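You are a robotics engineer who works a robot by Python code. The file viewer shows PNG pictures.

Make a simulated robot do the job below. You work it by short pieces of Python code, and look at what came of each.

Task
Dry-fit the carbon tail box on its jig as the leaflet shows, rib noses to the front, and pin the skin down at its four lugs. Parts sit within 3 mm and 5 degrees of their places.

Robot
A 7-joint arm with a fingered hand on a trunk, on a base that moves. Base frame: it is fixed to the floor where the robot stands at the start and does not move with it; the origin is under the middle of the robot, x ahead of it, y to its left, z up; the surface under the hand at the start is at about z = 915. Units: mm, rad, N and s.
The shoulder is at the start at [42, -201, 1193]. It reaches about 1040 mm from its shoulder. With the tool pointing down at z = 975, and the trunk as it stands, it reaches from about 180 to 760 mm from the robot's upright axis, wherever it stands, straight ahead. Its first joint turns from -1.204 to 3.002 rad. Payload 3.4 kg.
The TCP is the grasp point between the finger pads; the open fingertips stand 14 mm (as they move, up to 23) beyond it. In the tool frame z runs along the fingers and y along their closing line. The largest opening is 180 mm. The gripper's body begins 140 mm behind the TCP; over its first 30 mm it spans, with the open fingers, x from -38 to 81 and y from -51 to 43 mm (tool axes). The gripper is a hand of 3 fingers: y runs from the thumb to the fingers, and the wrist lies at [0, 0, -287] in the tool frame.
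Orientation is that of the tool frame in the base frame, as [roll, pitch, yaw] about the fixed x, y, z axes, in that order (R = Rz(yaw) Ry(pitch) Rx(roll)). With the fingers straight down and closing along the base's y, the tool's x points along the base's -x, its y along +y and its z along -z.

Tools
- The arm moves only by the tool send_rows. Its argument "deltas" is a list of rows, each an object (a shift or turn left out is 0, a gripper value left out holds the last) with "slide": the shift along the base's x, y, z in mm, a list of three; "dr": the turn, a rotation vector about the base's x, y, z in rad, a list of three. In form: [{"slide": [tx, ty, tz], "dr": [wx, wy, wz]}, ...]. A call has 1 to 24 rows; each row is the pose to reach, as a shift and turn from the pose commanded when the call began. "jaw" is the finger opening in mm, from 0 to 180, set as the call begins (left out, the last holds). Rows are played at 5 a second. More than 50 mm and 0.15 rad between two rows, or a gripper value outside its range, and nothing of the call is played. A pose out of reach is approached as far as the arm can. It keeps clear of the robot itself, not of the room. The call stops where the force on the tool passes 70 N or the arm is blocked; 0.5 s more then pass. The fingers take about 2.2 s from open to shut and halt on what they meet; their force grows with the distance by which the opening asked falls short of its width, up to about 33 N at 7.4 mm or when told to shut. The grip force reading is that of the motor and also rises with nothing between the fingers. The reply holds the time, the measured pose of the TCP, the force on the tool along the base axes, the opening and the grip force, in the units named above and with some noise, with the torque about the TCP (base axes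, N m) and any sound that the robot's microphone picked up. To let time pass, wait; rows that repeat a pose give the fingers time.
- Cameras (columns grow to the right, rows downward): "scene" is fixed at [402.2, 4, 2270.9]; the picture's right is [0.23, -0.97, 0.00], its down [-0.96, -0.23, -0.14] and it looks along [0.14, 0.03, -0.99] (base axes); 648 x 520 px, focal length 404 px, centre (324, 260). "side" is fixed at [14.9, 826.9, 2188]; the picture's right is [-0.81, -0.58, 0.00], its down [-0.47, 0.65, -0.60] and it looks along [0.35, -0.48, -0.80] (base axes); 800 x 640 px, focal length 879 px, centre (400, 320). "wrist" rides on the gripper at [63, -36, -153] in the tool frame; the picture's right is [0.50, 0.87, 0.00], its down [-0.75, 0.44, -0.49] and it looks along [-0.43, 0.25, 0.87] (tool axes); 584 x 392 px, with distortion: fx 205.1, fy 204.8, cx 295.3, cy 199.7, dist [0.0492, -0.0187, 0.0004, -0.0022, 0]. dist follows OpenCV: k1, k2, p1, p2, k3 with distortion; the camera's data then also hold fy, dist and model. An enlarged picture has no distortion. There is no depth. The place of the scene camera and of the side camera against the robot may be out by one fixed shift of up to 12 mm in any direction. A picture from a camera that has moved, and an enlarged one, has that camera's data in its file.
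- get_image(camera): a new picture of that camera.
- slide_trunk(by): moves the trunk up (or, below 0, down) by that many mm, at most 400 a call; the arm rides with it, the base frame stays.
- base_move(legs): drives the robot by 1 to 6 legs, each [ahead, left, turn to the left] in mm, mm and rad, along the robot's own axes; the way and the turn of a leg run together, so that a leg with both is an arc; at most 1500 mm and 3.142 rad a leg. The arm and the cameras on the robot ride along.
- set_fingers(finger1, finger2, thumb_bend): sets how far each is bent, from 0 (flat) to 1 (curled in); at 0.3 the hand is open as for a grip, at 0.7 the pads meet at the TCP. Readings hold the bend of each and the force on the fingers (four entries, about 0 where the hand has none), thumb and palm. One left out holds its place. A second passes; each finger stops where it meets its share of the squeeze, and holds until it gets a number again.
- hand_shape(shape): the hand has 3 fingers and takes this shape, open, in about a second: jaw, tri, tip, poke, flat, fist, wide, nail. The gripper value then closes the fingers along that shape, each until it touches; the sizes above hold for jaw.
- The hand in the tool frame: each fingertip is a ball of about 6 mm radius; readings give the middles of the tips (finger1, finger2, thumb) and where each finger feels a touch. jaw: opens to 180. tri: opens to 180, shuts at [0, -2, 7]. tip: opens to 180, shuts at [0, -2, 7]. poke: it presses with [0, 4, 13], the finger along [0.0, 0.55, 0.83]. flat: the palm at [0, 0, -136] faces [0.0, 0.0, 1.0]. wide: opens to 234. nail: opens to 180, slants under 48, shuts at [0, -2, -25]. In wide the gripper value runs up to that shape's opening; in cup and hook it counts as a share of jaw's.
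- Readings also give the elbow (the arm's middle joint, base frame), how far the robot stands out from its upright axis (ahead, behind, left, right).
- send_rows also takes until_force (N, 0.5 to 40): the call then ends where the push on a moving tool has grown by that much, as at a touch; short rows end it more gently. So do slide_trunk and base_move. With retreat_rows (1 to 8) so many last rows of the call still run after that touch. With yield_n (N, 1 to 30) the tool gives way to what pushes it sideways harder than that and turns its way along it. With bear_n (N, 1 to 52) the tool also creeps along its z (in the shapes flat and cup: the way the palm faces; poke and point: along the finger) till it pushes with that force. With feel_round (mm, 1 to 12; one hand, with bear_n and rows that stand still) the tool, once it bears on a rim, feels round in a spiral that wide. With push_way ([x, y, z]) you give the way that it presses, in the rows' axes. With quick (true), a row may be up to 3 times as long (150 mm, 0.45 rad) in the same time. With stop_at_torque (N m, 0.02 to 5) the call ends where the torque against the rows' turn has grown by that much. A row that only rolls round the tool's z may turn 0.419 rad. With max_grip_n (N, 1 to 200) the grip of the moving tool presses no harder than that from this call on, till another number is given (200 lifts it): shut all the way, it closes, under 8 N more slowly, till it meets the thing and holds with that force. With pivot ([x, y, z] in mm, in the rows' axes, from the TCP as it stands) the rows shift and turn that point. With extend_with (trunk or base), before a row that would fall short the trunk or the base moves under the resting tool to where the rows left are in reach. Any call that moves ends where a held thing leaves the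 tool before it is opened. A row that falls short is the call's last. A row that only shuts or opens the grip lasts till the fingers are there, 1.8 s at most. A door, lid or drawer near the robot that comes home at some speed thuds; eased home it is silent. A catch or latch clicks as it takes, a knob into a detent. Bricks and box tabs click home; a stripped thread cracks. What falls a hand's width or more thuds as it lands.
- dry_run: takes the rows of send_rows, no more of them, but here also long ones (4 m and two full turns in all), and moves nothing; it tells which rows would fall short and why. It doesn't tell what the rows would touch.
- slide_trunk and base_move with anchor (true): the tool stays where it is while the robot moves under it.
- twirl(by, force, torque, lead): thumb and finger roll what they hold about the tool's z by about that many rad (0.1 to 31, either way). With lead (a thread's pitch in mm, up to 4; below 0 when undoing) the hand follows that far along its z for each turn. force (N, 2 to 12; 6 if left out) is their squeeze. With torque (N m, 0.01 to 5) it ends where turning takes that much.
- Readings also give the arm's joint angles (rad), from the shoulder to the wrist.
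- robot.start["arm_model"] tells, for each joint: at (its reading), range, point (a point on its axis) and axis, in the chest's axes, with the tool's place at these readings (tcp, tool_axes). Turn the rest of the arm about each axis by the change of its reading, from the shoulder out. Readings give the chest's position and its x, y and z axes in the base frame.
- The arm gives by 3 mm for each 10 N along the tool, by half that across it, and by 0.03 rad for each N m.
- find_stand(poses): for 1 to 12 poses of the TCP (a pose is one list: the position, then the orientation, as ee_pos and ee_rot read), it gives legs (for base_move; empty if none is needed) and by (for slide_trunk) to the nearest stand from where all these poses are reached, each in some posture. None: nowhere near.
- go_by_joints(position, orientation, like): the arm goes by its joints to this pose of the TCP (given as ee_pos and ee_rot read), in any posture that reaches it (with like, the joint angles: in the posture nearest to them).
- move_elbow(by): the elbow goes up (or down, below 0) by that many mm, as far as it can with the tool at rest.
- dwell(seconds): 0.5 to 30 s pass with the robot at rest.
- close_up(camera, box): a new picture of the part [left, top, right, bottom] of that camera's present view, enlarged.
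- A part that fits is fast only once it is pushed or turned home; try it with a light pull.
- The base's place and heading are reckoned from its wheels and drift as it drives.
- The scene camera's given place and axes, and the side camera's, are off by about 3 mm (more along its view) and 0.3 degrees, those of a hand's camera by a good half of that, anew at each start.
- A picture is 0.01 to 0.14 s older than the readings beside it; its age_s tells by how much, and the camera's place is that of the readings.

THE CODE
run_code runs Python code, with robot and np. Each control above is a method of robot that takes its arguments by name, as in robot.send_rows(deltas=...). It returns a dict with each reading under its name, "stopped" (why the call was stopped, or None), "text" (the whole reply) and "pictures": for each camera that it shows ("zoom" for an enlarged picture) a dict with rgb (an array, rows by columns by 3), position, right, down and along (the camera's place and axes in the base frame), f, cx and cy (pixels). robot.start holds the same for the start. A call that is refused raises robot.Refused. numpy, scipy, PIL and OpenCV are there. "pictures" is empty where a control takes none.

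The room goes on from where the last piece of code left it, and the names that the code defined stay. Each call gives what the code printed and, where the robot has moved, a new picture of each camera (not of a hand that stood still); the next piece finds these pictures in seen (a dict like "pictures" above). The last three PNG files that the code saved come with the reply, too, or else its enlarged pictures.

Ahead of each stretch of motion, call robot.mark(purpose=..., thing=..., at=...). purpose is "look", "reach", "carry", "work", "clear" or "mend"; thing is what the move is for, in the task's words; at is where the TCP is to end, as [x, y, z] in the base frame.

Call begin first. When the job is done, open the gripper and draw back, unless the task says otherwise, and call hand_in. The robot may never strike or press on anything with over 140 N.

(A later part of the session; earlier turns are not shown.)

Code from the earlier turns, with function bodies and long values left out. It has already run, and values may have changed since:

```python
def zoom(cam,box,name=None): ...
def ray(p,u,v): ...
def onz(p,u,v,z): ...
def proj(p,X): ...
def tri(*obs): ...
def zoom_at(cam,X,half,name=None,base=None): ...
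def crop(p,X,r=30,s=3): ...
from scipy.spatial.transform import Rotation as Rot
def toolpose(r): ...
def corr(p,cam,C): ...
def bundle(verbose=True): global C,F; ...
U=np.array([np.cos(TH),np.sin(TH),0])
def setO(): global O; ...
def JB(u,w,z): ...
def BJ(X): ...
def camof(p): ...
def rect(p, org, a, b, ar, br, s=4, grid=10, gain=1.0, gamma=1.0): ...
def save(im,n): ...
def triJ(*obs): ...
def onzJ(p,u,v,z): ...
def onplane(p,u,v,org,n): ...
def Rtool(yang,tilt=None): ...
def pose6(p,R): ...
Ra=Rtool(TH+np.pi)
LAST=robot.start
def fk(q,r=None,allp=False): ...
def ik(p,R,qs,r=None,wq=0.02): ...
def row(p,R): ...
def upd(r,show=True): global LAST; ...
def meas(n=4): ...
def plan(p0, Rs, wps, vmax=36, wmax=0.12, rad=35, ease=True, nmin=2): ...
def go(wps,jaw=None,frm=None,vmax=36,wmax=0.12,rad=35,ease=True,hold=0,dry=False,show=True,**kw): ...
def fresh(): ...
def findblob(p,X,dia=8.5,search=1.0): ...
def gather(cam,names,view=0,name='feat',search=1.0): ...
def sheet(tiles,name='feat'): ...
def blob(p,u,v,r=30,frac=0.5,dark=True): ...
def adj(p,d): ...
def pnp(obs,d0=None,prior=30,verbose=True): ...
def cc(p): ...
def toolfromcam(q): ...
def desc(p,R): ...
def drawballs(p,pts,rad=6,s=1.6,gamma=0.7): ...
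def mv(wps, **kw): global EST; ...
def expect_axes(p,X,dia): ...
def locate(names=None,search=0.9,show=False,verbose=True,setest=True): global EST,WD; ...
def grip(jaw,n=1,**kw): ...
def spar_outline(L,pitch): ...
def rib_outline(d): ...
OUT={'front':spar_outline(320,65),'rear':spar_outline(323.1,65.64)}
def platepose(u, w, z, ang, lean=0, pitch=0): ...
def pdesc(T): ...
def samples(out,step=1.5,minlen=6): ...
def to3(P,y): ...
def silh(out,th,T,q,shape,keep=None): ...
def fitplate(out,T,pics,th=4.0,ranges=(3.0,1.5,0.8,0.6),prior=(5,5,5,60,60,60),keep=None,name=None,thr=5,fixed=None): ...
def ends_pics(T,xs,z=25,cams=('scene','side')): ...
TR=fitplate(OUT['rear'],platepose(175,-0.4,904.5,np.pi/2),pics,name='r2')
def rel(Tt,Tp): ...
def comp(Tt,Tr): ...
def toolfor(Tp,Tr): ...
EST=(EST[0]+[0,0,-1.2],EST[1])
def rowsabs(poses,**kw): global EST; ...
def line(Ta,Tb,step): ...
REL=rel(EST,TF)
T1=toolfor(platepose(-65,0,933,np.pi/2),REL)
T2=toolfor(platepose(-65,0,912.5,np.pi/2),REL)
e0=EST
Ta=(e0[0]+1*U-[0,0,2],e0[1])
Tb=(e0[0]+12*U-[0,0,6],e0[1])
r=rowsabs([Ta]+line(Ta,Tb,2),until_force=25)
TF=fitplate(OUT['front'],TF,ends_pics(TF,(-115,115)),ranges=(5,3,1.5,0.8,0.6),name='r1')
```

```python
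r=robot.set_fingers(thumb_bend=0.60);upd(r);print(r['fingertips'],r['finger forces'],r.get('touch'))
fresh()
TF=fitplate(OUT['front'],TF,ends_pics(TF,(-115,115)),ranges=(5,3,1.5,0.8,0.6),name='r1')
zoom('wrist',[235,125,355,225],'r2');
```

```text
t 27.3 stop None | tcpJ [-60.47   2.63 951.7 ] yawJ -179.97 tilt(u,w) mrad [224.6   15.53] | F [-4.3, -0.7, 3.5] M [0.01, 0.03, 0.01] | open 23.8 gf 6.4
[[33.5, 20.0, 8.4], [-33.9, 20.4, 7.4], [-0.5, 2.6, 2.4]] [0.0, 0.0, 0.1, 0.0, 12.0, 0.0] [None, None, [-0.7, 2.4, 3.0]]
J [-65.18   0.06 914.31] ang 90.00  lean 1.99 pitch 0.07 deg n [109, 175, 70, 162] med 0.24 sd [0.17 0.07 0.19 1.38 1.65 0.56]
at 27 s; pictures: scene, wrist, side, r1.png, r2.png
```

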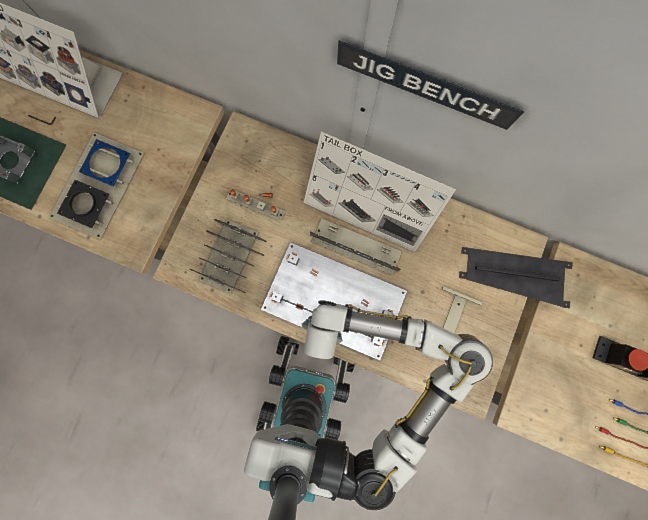

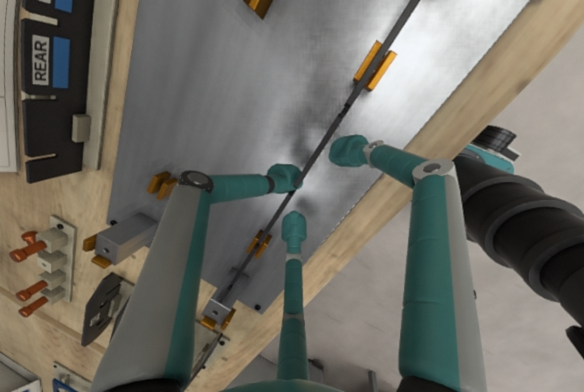

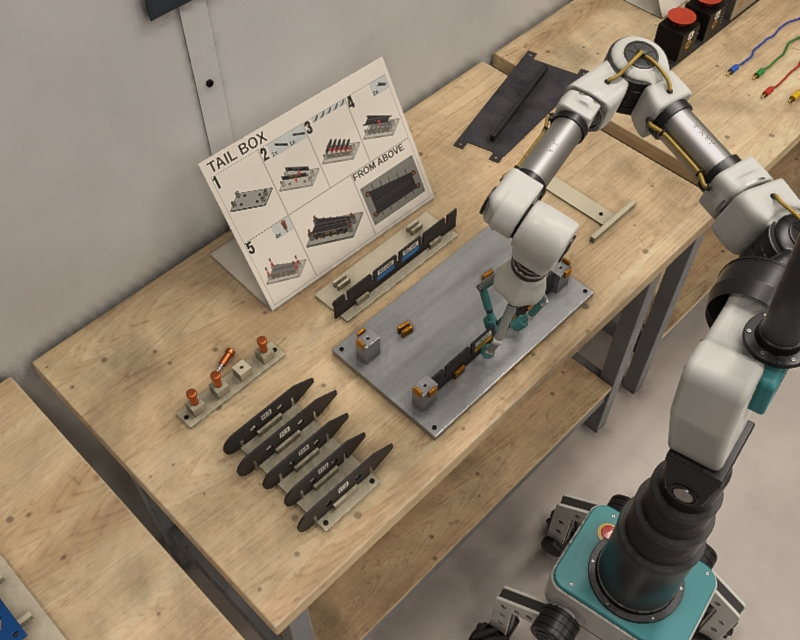

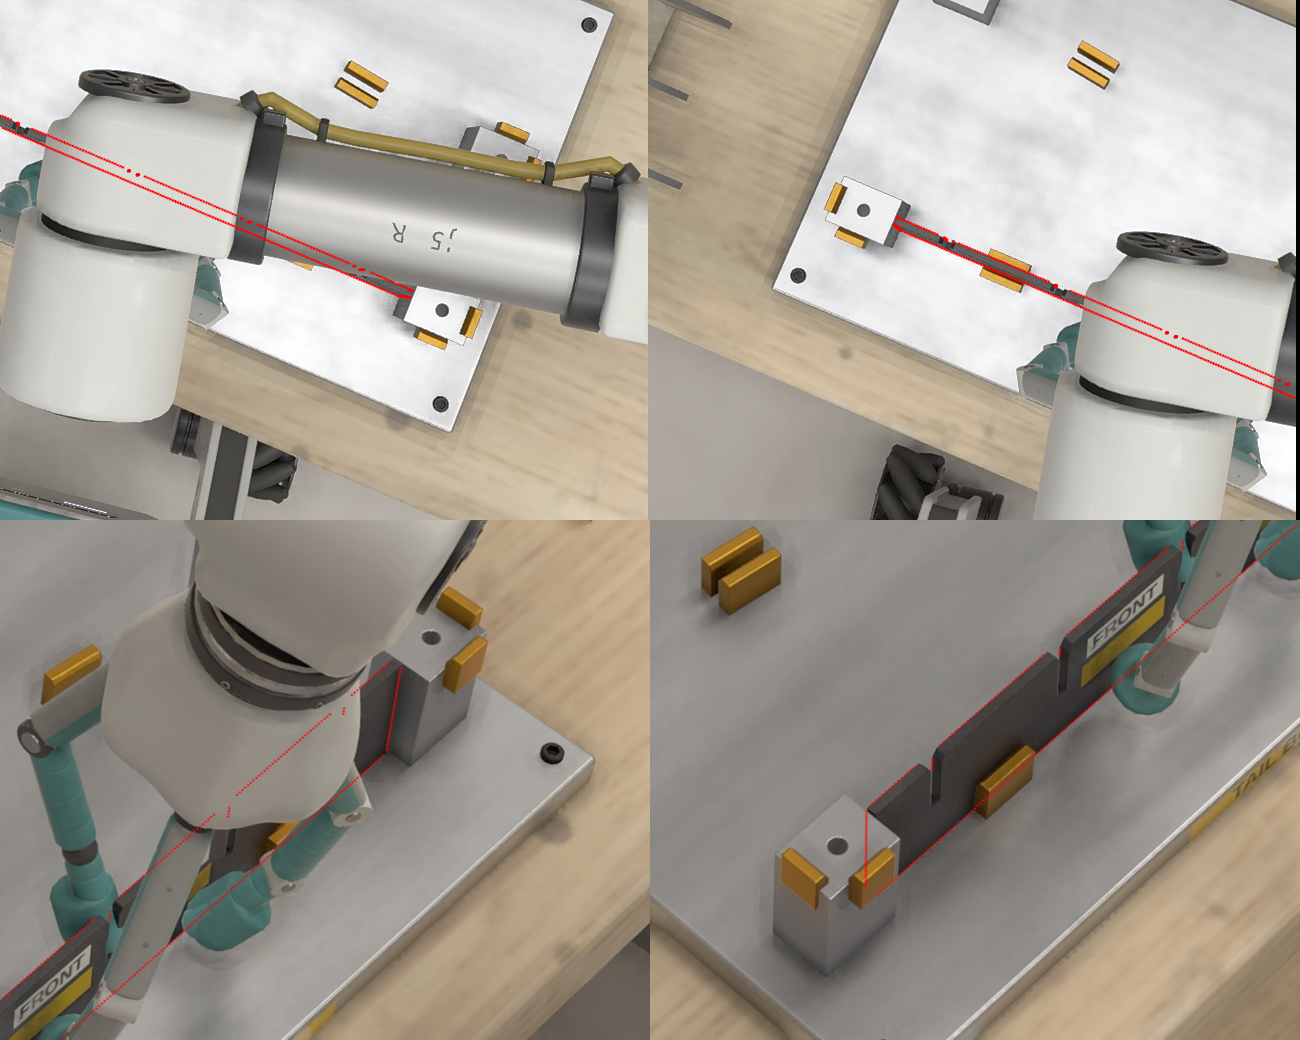

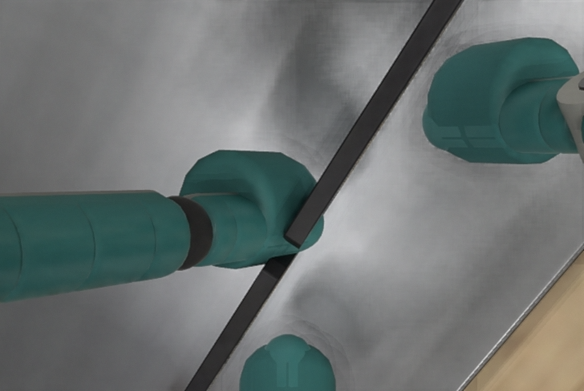

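```python
r=grip(60,n=3,max_grip_n=200);print(r.get('touch'))
fresh()
TF=fitplate(OUT['front'],TF,ends_pics(TF,(-115,115)),ranges=(5,3,1.5,0.8,0.6),name='r1')
zoom('wrist',[235,125,355,225],'r2');
```

```text
t 28.7 stop None | tcpJ [-57.96   0.8  950.9 ] yawJ 179.90 tilt(u,w) mrad [227.55  16.05] | F [0.0, 0.5, 0.0] M [0.0, -0.01, -0.03] | open 59.3 gf 0.1
tips [[31.8, 17.0, 8.1], [-30.9, 18.6, 6.9], [0.5, -36.2, 6.7]] ff [0.0, 0.0, 0.0, 0.0, 0.0, 0.0]
[]
None
J [-65.19   0.05 914.32] ang 90.00  lean -0.08 pitch 0.05 deg n [270, 341, 76, 181] med 0.29 sd [0.2  0.06 0.15 1.16 1.52 0.45]
at 29 s; pictures: scene, wrist, side, r1.png, r2.png
```

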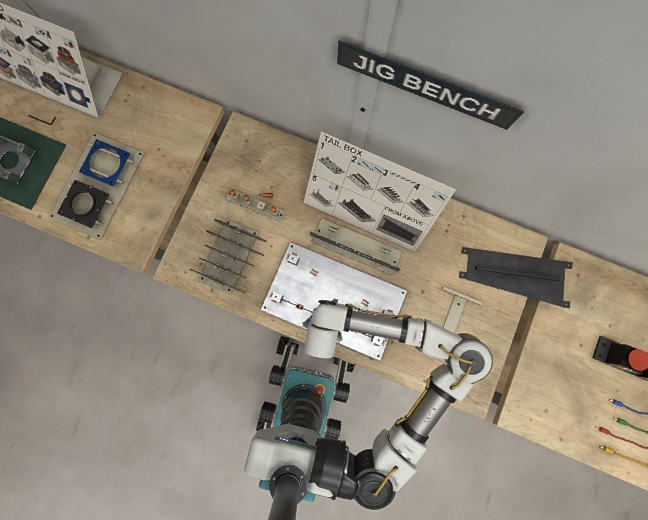

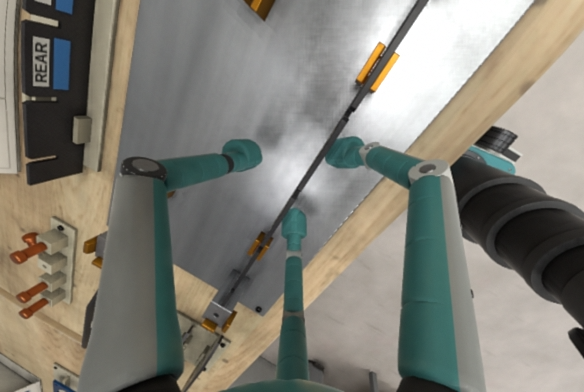

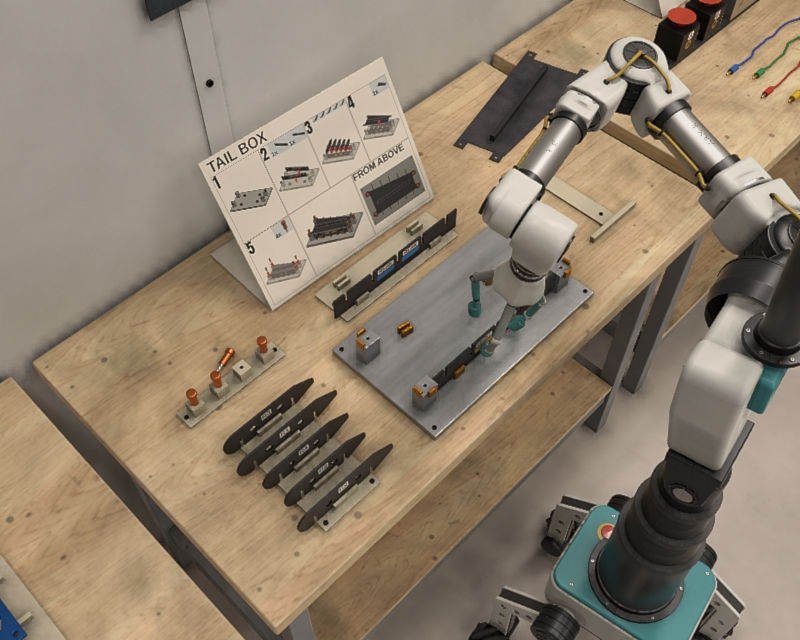

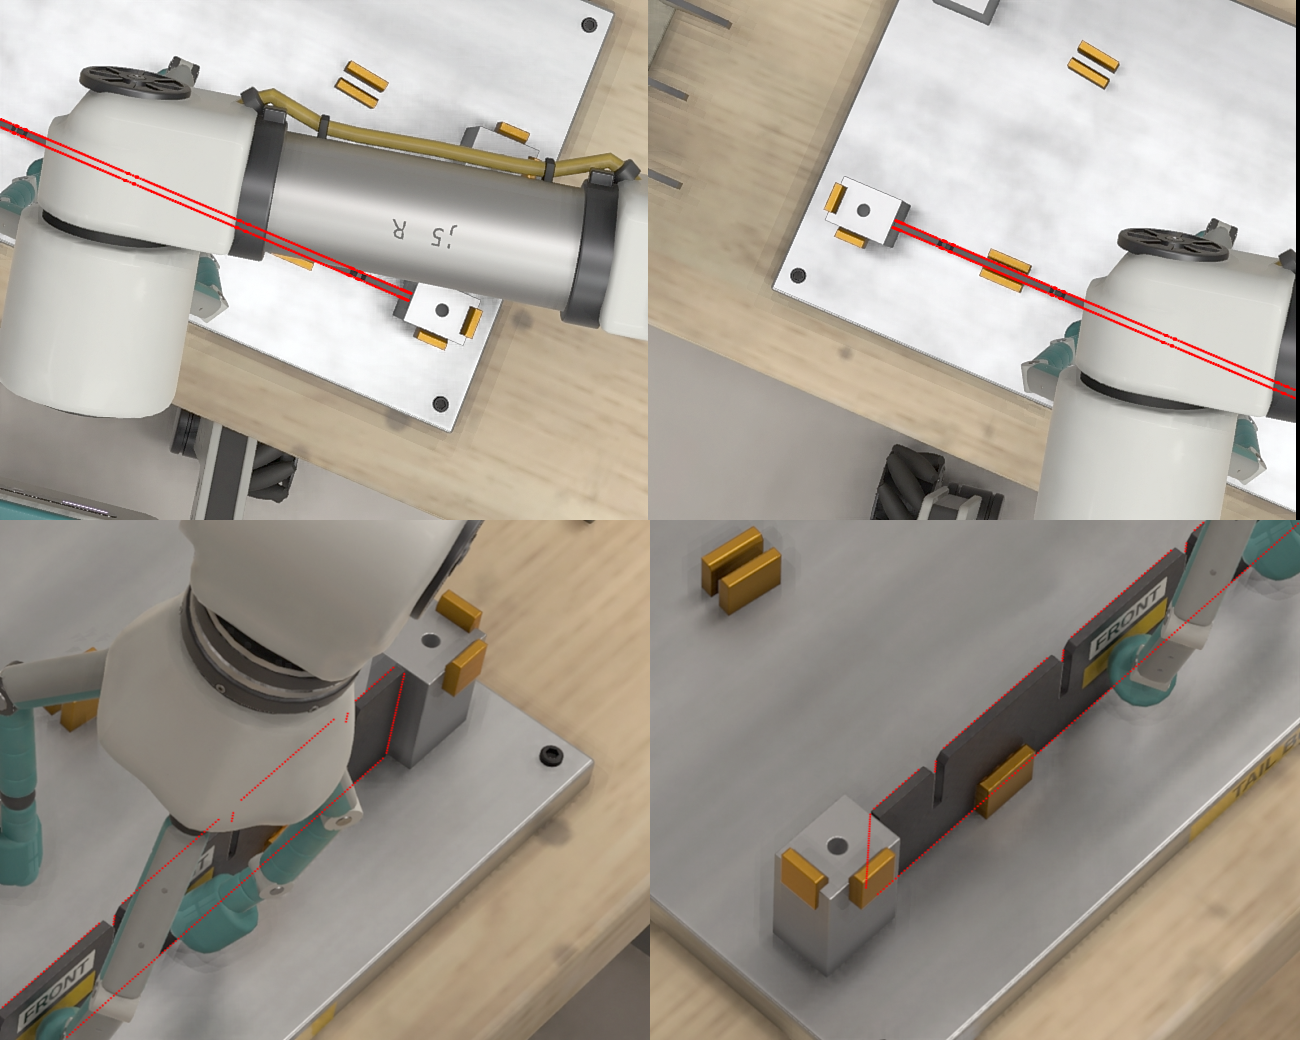

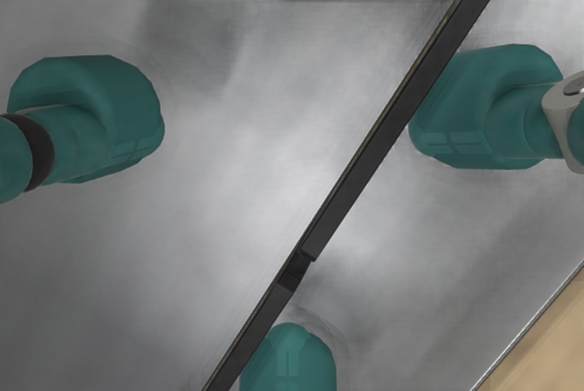

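```python
WD=np.array([-1.,-1,-1,0,0,-1.7])
T=locate(show=True,setest=False)
```

```text
d [-2.94 -0.6  -0.99  0.07  0.91 -0.1 ] sd [0.87 0.71 0.81 1.82 1.28 1.86] 
  res {'jsFL': (-0.7, -0.0), 'prH': (-0.2, -0.1), 'prR': (0.3, -0.0), 'rrFR': (0.7, 0.1)}
est   J [-59.12  -1.52 948.06] yaw 179.40 tilt [224.  16.]
read  J [-57.96   0.8  950.9 ] yaw 179.90 tilt [227.55  16.05]
pnp   J [-59.05  -1.24 948.19] yaw 179.79 tilt [225.9   14.62]
at 29 s; pictures: feat.png
```

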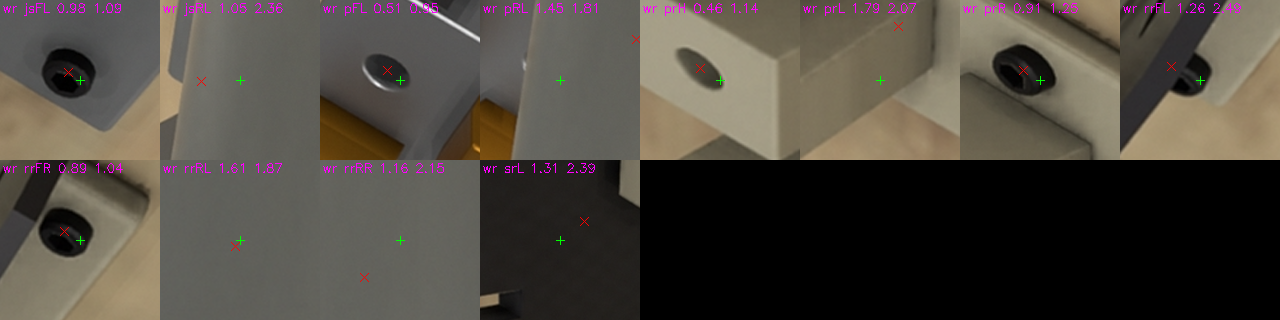

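```python
EST=T
Tg=(JB(172.2,18,948),Ra)
robot.mark(purpose='reach',thing='rear spar',at=[float(v) for v in Tg[0]])
wps=[(EST[0]-8*U+[0,0,68],None),(Tg[0]+[0,0,68],Ra),Tg]
r=mv(wps,rad=30,vmax=32)
T=locate(setest=False)
zoom('wrist',[215,110,375,240],'r2');
```

```text
t 32.1 stop None | tcpJ [172.49  22.46 948.4 ] yawJ 179.95 tilt(u,w) mrad [-4.59 -1.  ] | F [0.8, -0.9, 0.1] M [-0.03, -0.04, 0.01] | open 59.3 gf 0.1
d [-2.01 -2.09  0.62  0.46  1.09 -0.6 ] sd [0.69 0.63 1.   2.04 2.32 1.51] 
  res {'jsRL': (0.4, 0.2), 'prR': (0.2, -0.0), 'rrRR': (-0.3, 0.0), 'srL': (-0.4, -0.2)}
est   J [172.2  18.  948. ] yaw -180.00 tilt [0. 0.]
read  J [172.49  22.46 948.4 ] yaw 179.95 tilt [-4.59 -1.  ]
pnp   J [172.77  18.95 947.88] yaw 179.85 tilt [-4.82 -3.35]
at 32 s; pictures: scene, wrist, side, r2.png
```

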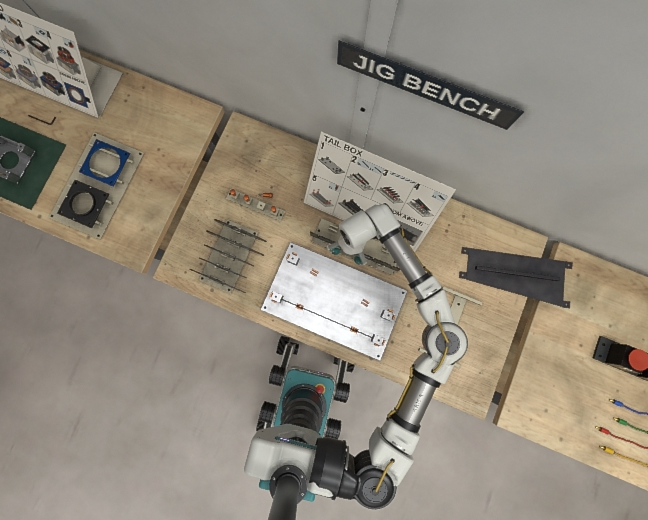

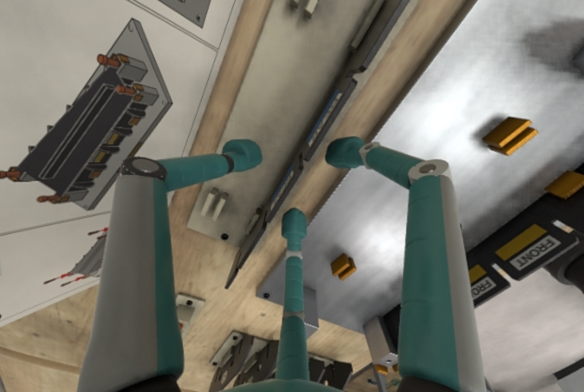

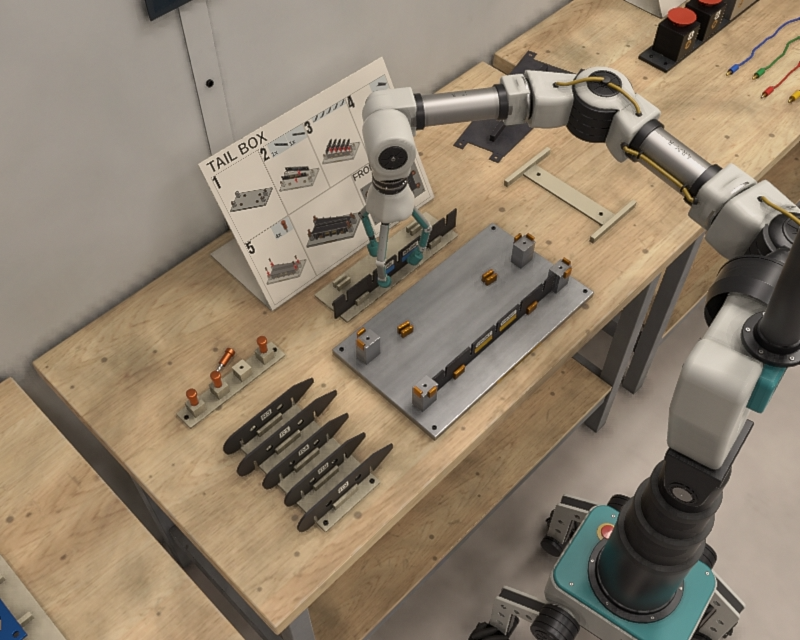

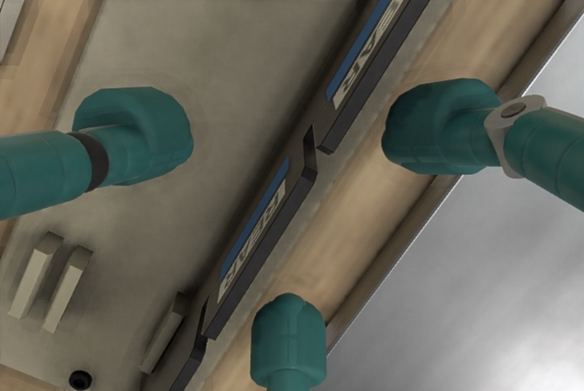

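```python
EST=T
r=grip(0,max_grip_n=15);print(r.get('touch'))
fresh()
TR=fitplate(OUT['rear'],TR,ends_pics(TR,(-115,115)))
zoom('wrist',[235,125,355,225],'r2');
```

```text
t 34.5 stop None | tcpJ [172.13  22.2  948.3 ] yawJ 179.95 tilt(u,w) mrad [-4.59 -1.  ] | F [-0.1, 0.0, -0.2] M [0.0, 0.01, 0.0] | open 5.7 gf 15.2
tips [[6.1, 3.2, 6.3], [-5.6, 4.4, 6.9], [0.4, -9.7, 6.6]] ff [2.7, 2.7, 0.0, 0.1, 3.0, 0.0]
['touch: [[3.2, 1.5, 6.6], [-2.6, 0.8, 7.0], [0.0, -6.5, 7.7]]']
[[3.2, 1.5, 6.6], [-2.6, 0.8, 7.0], [0.0, -6.5, 7.7]]
J [175.26   0.27 905.34] ang 90.04  lean 1.58 pitch -0.09 deg n [249, 244, 216, 266] med 0.34 sd [0.14 0.08 0.15 1.16 1.32 0.7 ]
at 35 s; pictures: scene, wrist, side, r2.png
```

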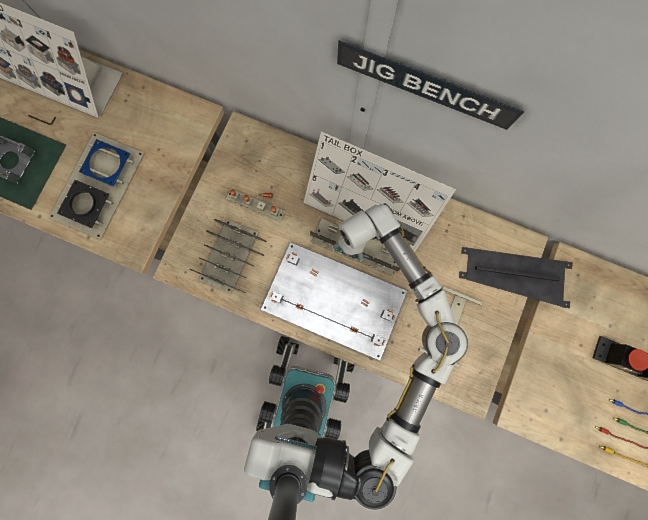

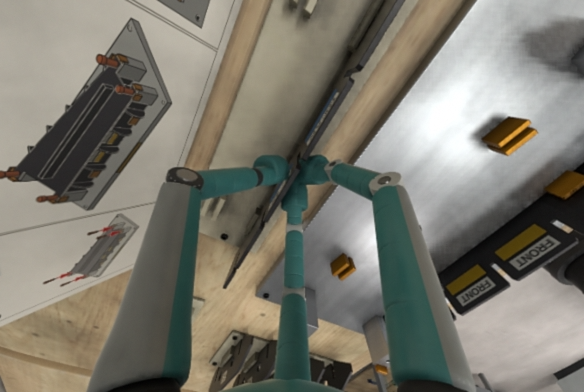

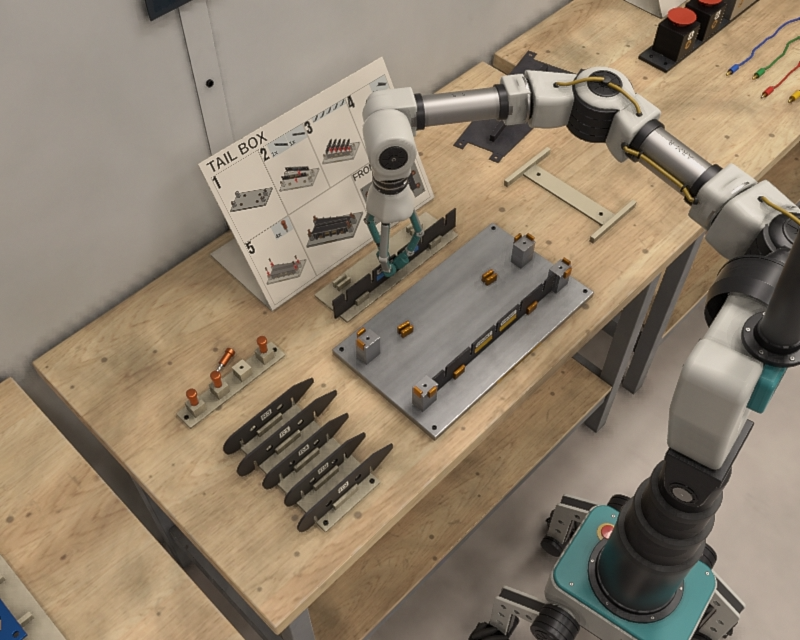

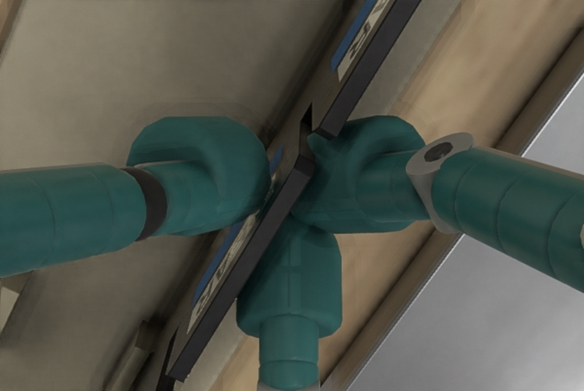

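```python
r=grip(0,max_grip_n=200);print(r.get('touch'))
fresh()
TR=fitplate(OUT['rear'],TR,ends_pics(TR,(-115,115)))
zoom('wrist',[235,125,355,225],'r2');
```

```text
t 35.1 stop None | tcpJ [171.98  21.26 948.9 ] yawJ 179.95 tilt(u,w) mrad [-4.59 -1.  ] | F [-0.4, -0.5, -0.9] M [0.03, 0.02, 0.02] | open 6.4 gf 32.9
tips [[3.3, 3.2, 5.9], [-3.0, 4.5, 6.1], [0.5, -7.7, 5.0]] ff [0.0, 0.0, 0.0, 0.0, 31.0, 0.0]
['touch: [-, -, [0.8, -3.9, 4.8]]']
[None, None, [0.8, -3.9, 4.8]]
J [175.58   0.72 906.65] ang 90.05  lean -2.24 pitch -0.58 deg n [256, 250, 208, 238] med 0.35 sd [0.15 0.09 0.16 1.15 1.38 0.71]
at 35 s; pictures: scene, wrist, side, r2.png
```

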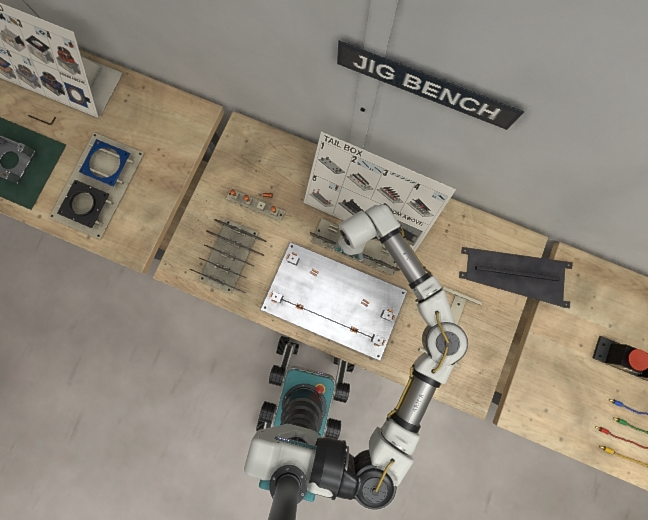

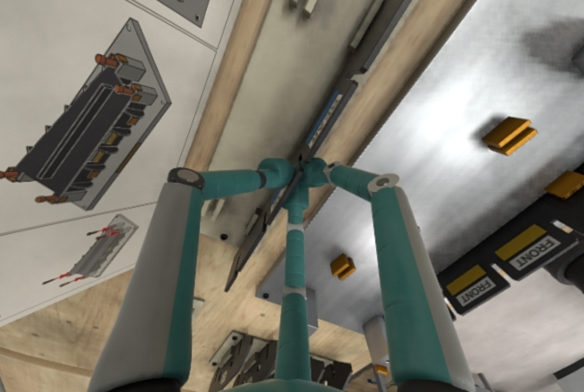

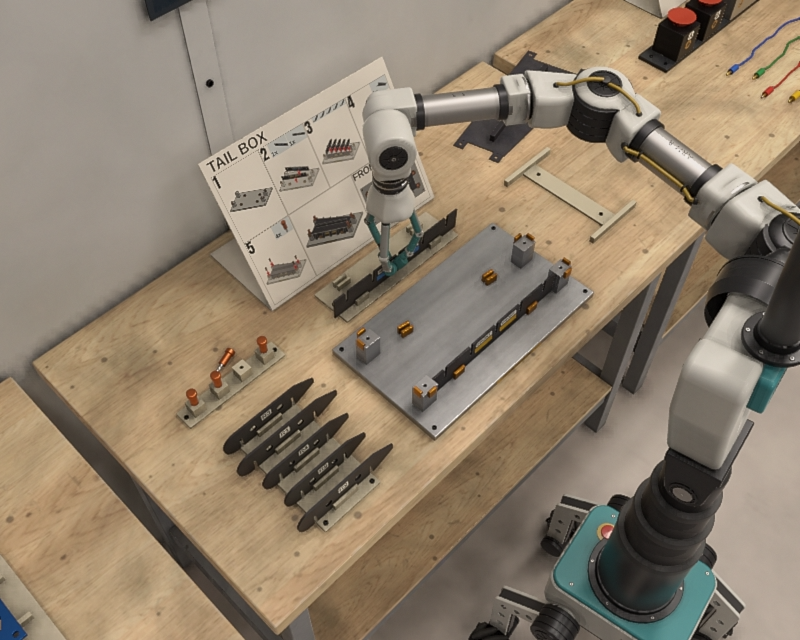

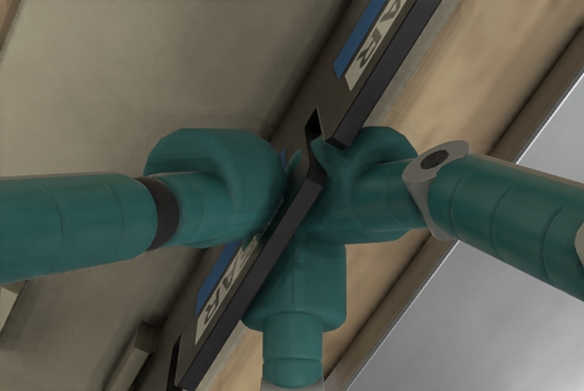

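```python
REL=rel(EST,TR)
AR=np.arctan2(356,50)
Th=toolfor(platepose(45,0,971,AR),REL);print(desc(*Th))
robot.mark(purpose='carry',thing='rear spar',at=[float(v) for v in Th[0]-[0,0,57]])
wps=[(EST[0]+[0,0,88],None),(Th[0]+[0,0,22],Th[1]),Th]
r=mv(wps,vmax=26,rad=25)
print(r['finger forces'],r.get('touch'))
fresh()
TR=comp(EST,REL);print('expect',pdesc(TR))
TR=fitplate(OUT['rear'],TR,ends_pics(TR,(-115,115)),ranges=(6,3,1.5,0.8,0.6),name='r1')
```

```text
J [  46.41   18.65 1012.13] yaw 171.80 tilt [-45.31  -7.33]
t 38.1 stop None | tcpJ [  46.25   20.47 1013.6 ] yawJ 171.78 tilt(u,w) mrad [-46.54  -3.39] | F [-0.3, -0.2, 0.1] M [0.06, 0.01, 0.0] | open 6.5 gf 32.9
[0.0, 0.0, 0.0, 0.0, 32.0, 0.0] [None, None, [-0.3, -4.5, 5.0]]
expect J [ 45.   0. 971.] ang 82.01  lean -0.00 pitch -0.00 deg
J [ 46.78   0.46 971.22] ang 81.75  lean -2.12 pitch -2.18 deg n [281, 267, 215, 268] med 0.26 sd [0.12 0.06 0.1  1.02 1.01 0.51]
at 38 s; pictures: scene, wrist, side, r1.png
```

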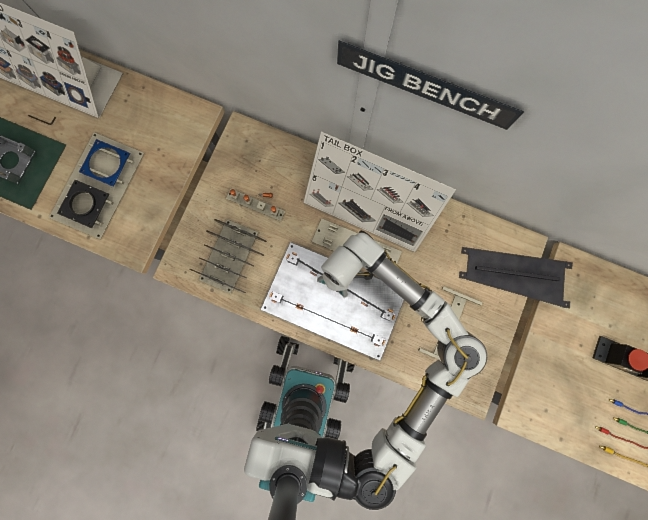

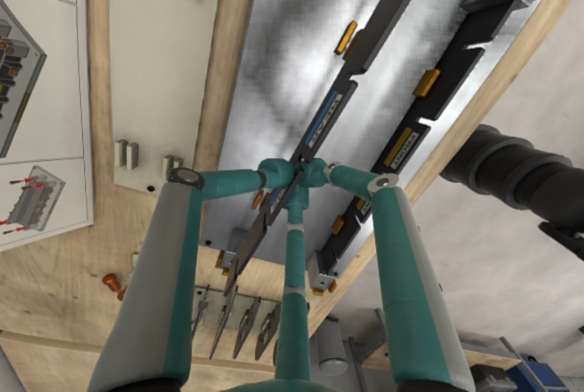

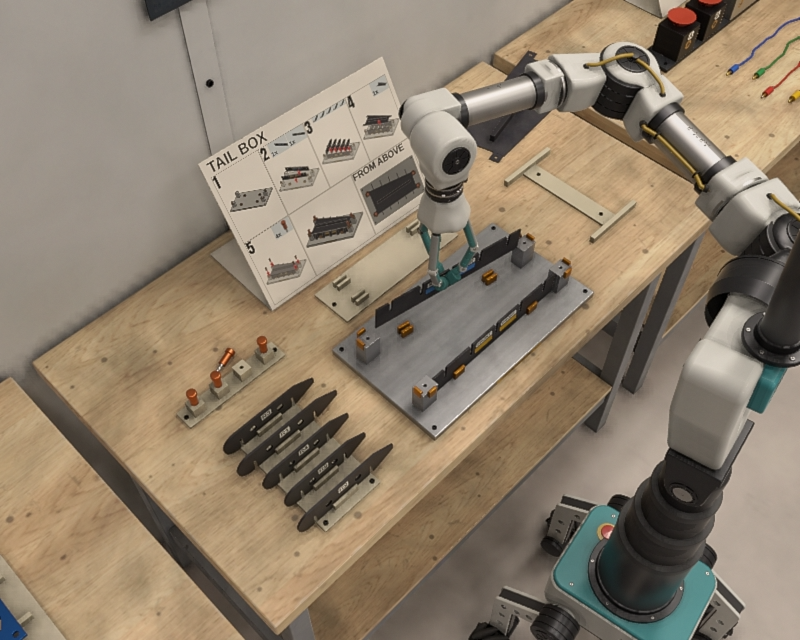

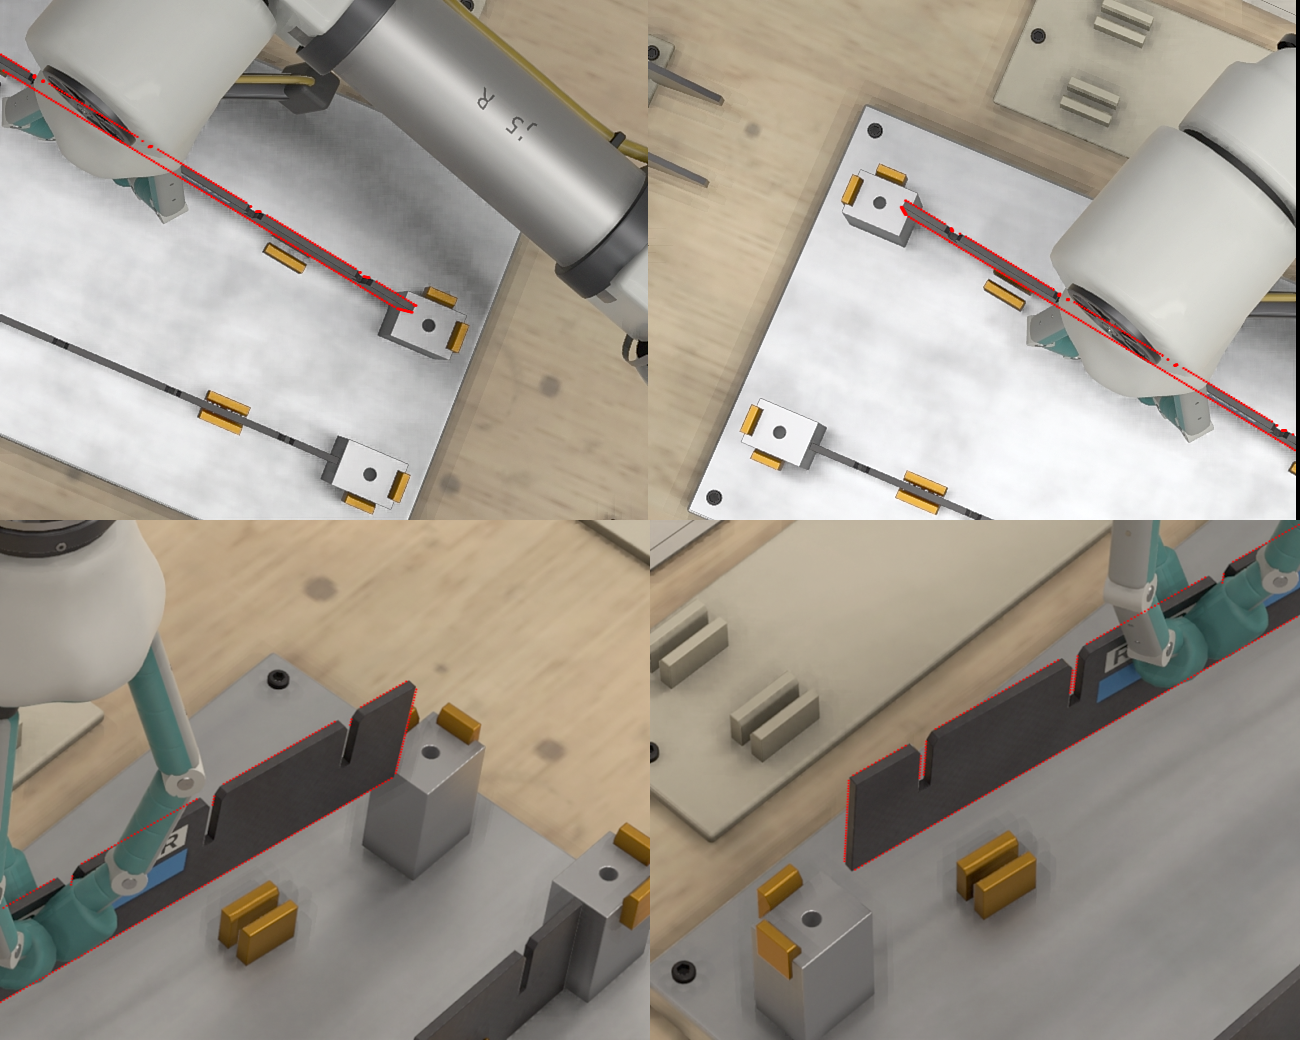

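```python
REL=rel(EST,TR)
T1=toolfor(platepose(45,0,968,AR),REL);print(desc(*T1))
t0=LAST['time']
r=rowsabs(line(EST,T1,2.0))
fresh()
TR=comp(EST,REL);print('expect',pdesc(TR),'dt',r['time']-t0)
TR=fitplate(OUT['rear'],TR,ends_pics(TR,(-115,115)),ranges=(6,3,1.5,0.8,0.6),name='r1')
```

```text
J [  46.24   19.51 1008.27] yaw 171.96 tilt [-87.14 -40.05]
t 38.9 stop None | tcpJ [  45.38   20.83 1009.7 ] yawJ 172.10 tilt(u,w) mrad [-80.78 -41.42] | F [0.9, 0.0, -2.1] M [-0.03, -0.02, -0.02] | open 6.5 gf 32.8
expect J [ 45.  -0. 968.] ang 82.01  lean -0.00 pitch 0.00 deg dt 0.7999999999999972
J [ 44.94  -0.7  967.35] ang 82.27  lean -0.40 pitch 0.10 deg n [222, 212, 226, 271] med 0.26 sd [0.1  0.07 0.11 1.06 1.02 0.51]
at 39 s; pictures: scene, wrist, side, r1.png
```

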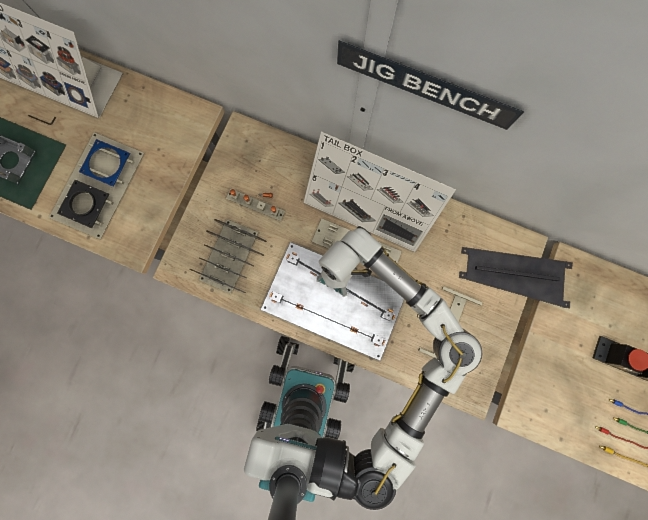

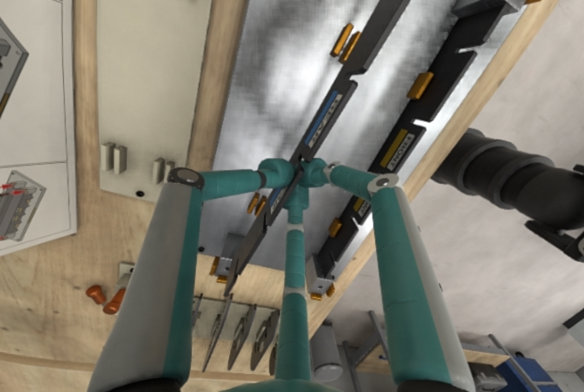

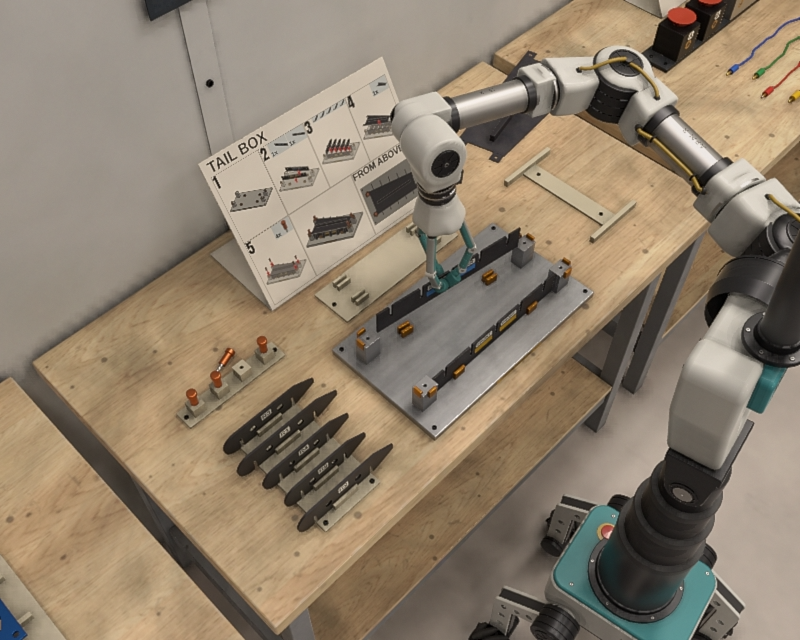

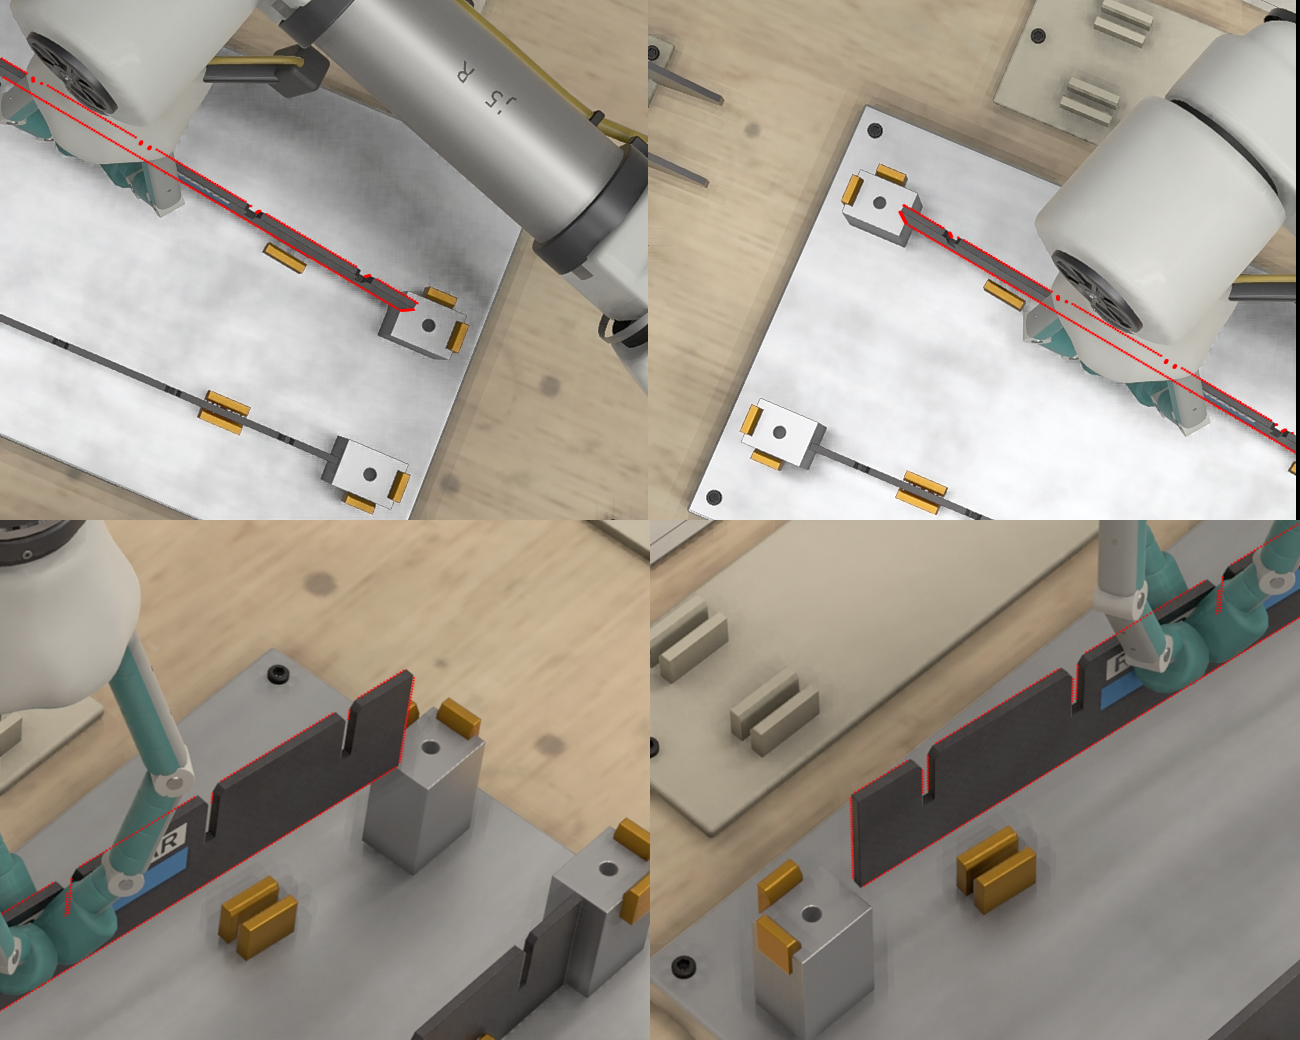

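```python
REL=rel(EST,TR)
T1=toolfor(platepose(45,0,966.5,AR),REL);T2=toolfor(platepose(45,0,936,AR),REL)
Ta=(T1[0]-[0,0,1.5],T1[1]);Tb=(T1[0]-[0,0,4],T1[1])
r=rowsabs([T1,Ta,Tb]+line(Tb,T2,4.5),until_force=3.5)
fresh()
TR=comp(EST,REL);print('expect',pdesc(TR))
TR=fitplate(OUT['rear'],TR,ends_pics(TR,(-115,115)),ranges=(6,3,1.5,0.8,0.6),name='r1')
```

```text
t 41.1 stop None | tcpJ [ 45.74  21.09 977.7 ] yawJ 171.62 tilt(u,w) mrad [-94.49 -35.78] | F [-0.1, -0.6, -1.9] M [0.04, -0.01, 0.02] | open 6.5 gf 33.1
expect J [ 45.   0. 936.] ang 82.01  lean -0.00 pitch 0.00 deg
J [ 45.37   0.37 936.58] ang 81.77  lean 0.35 pitch -0.13 deg n [210, 225, 197, 243] med 0.2 sd [0.1  0.06 0.11 1.08 1.07 0.52]
at 41 s; pictures: scene, wrist, side, r1.png
```

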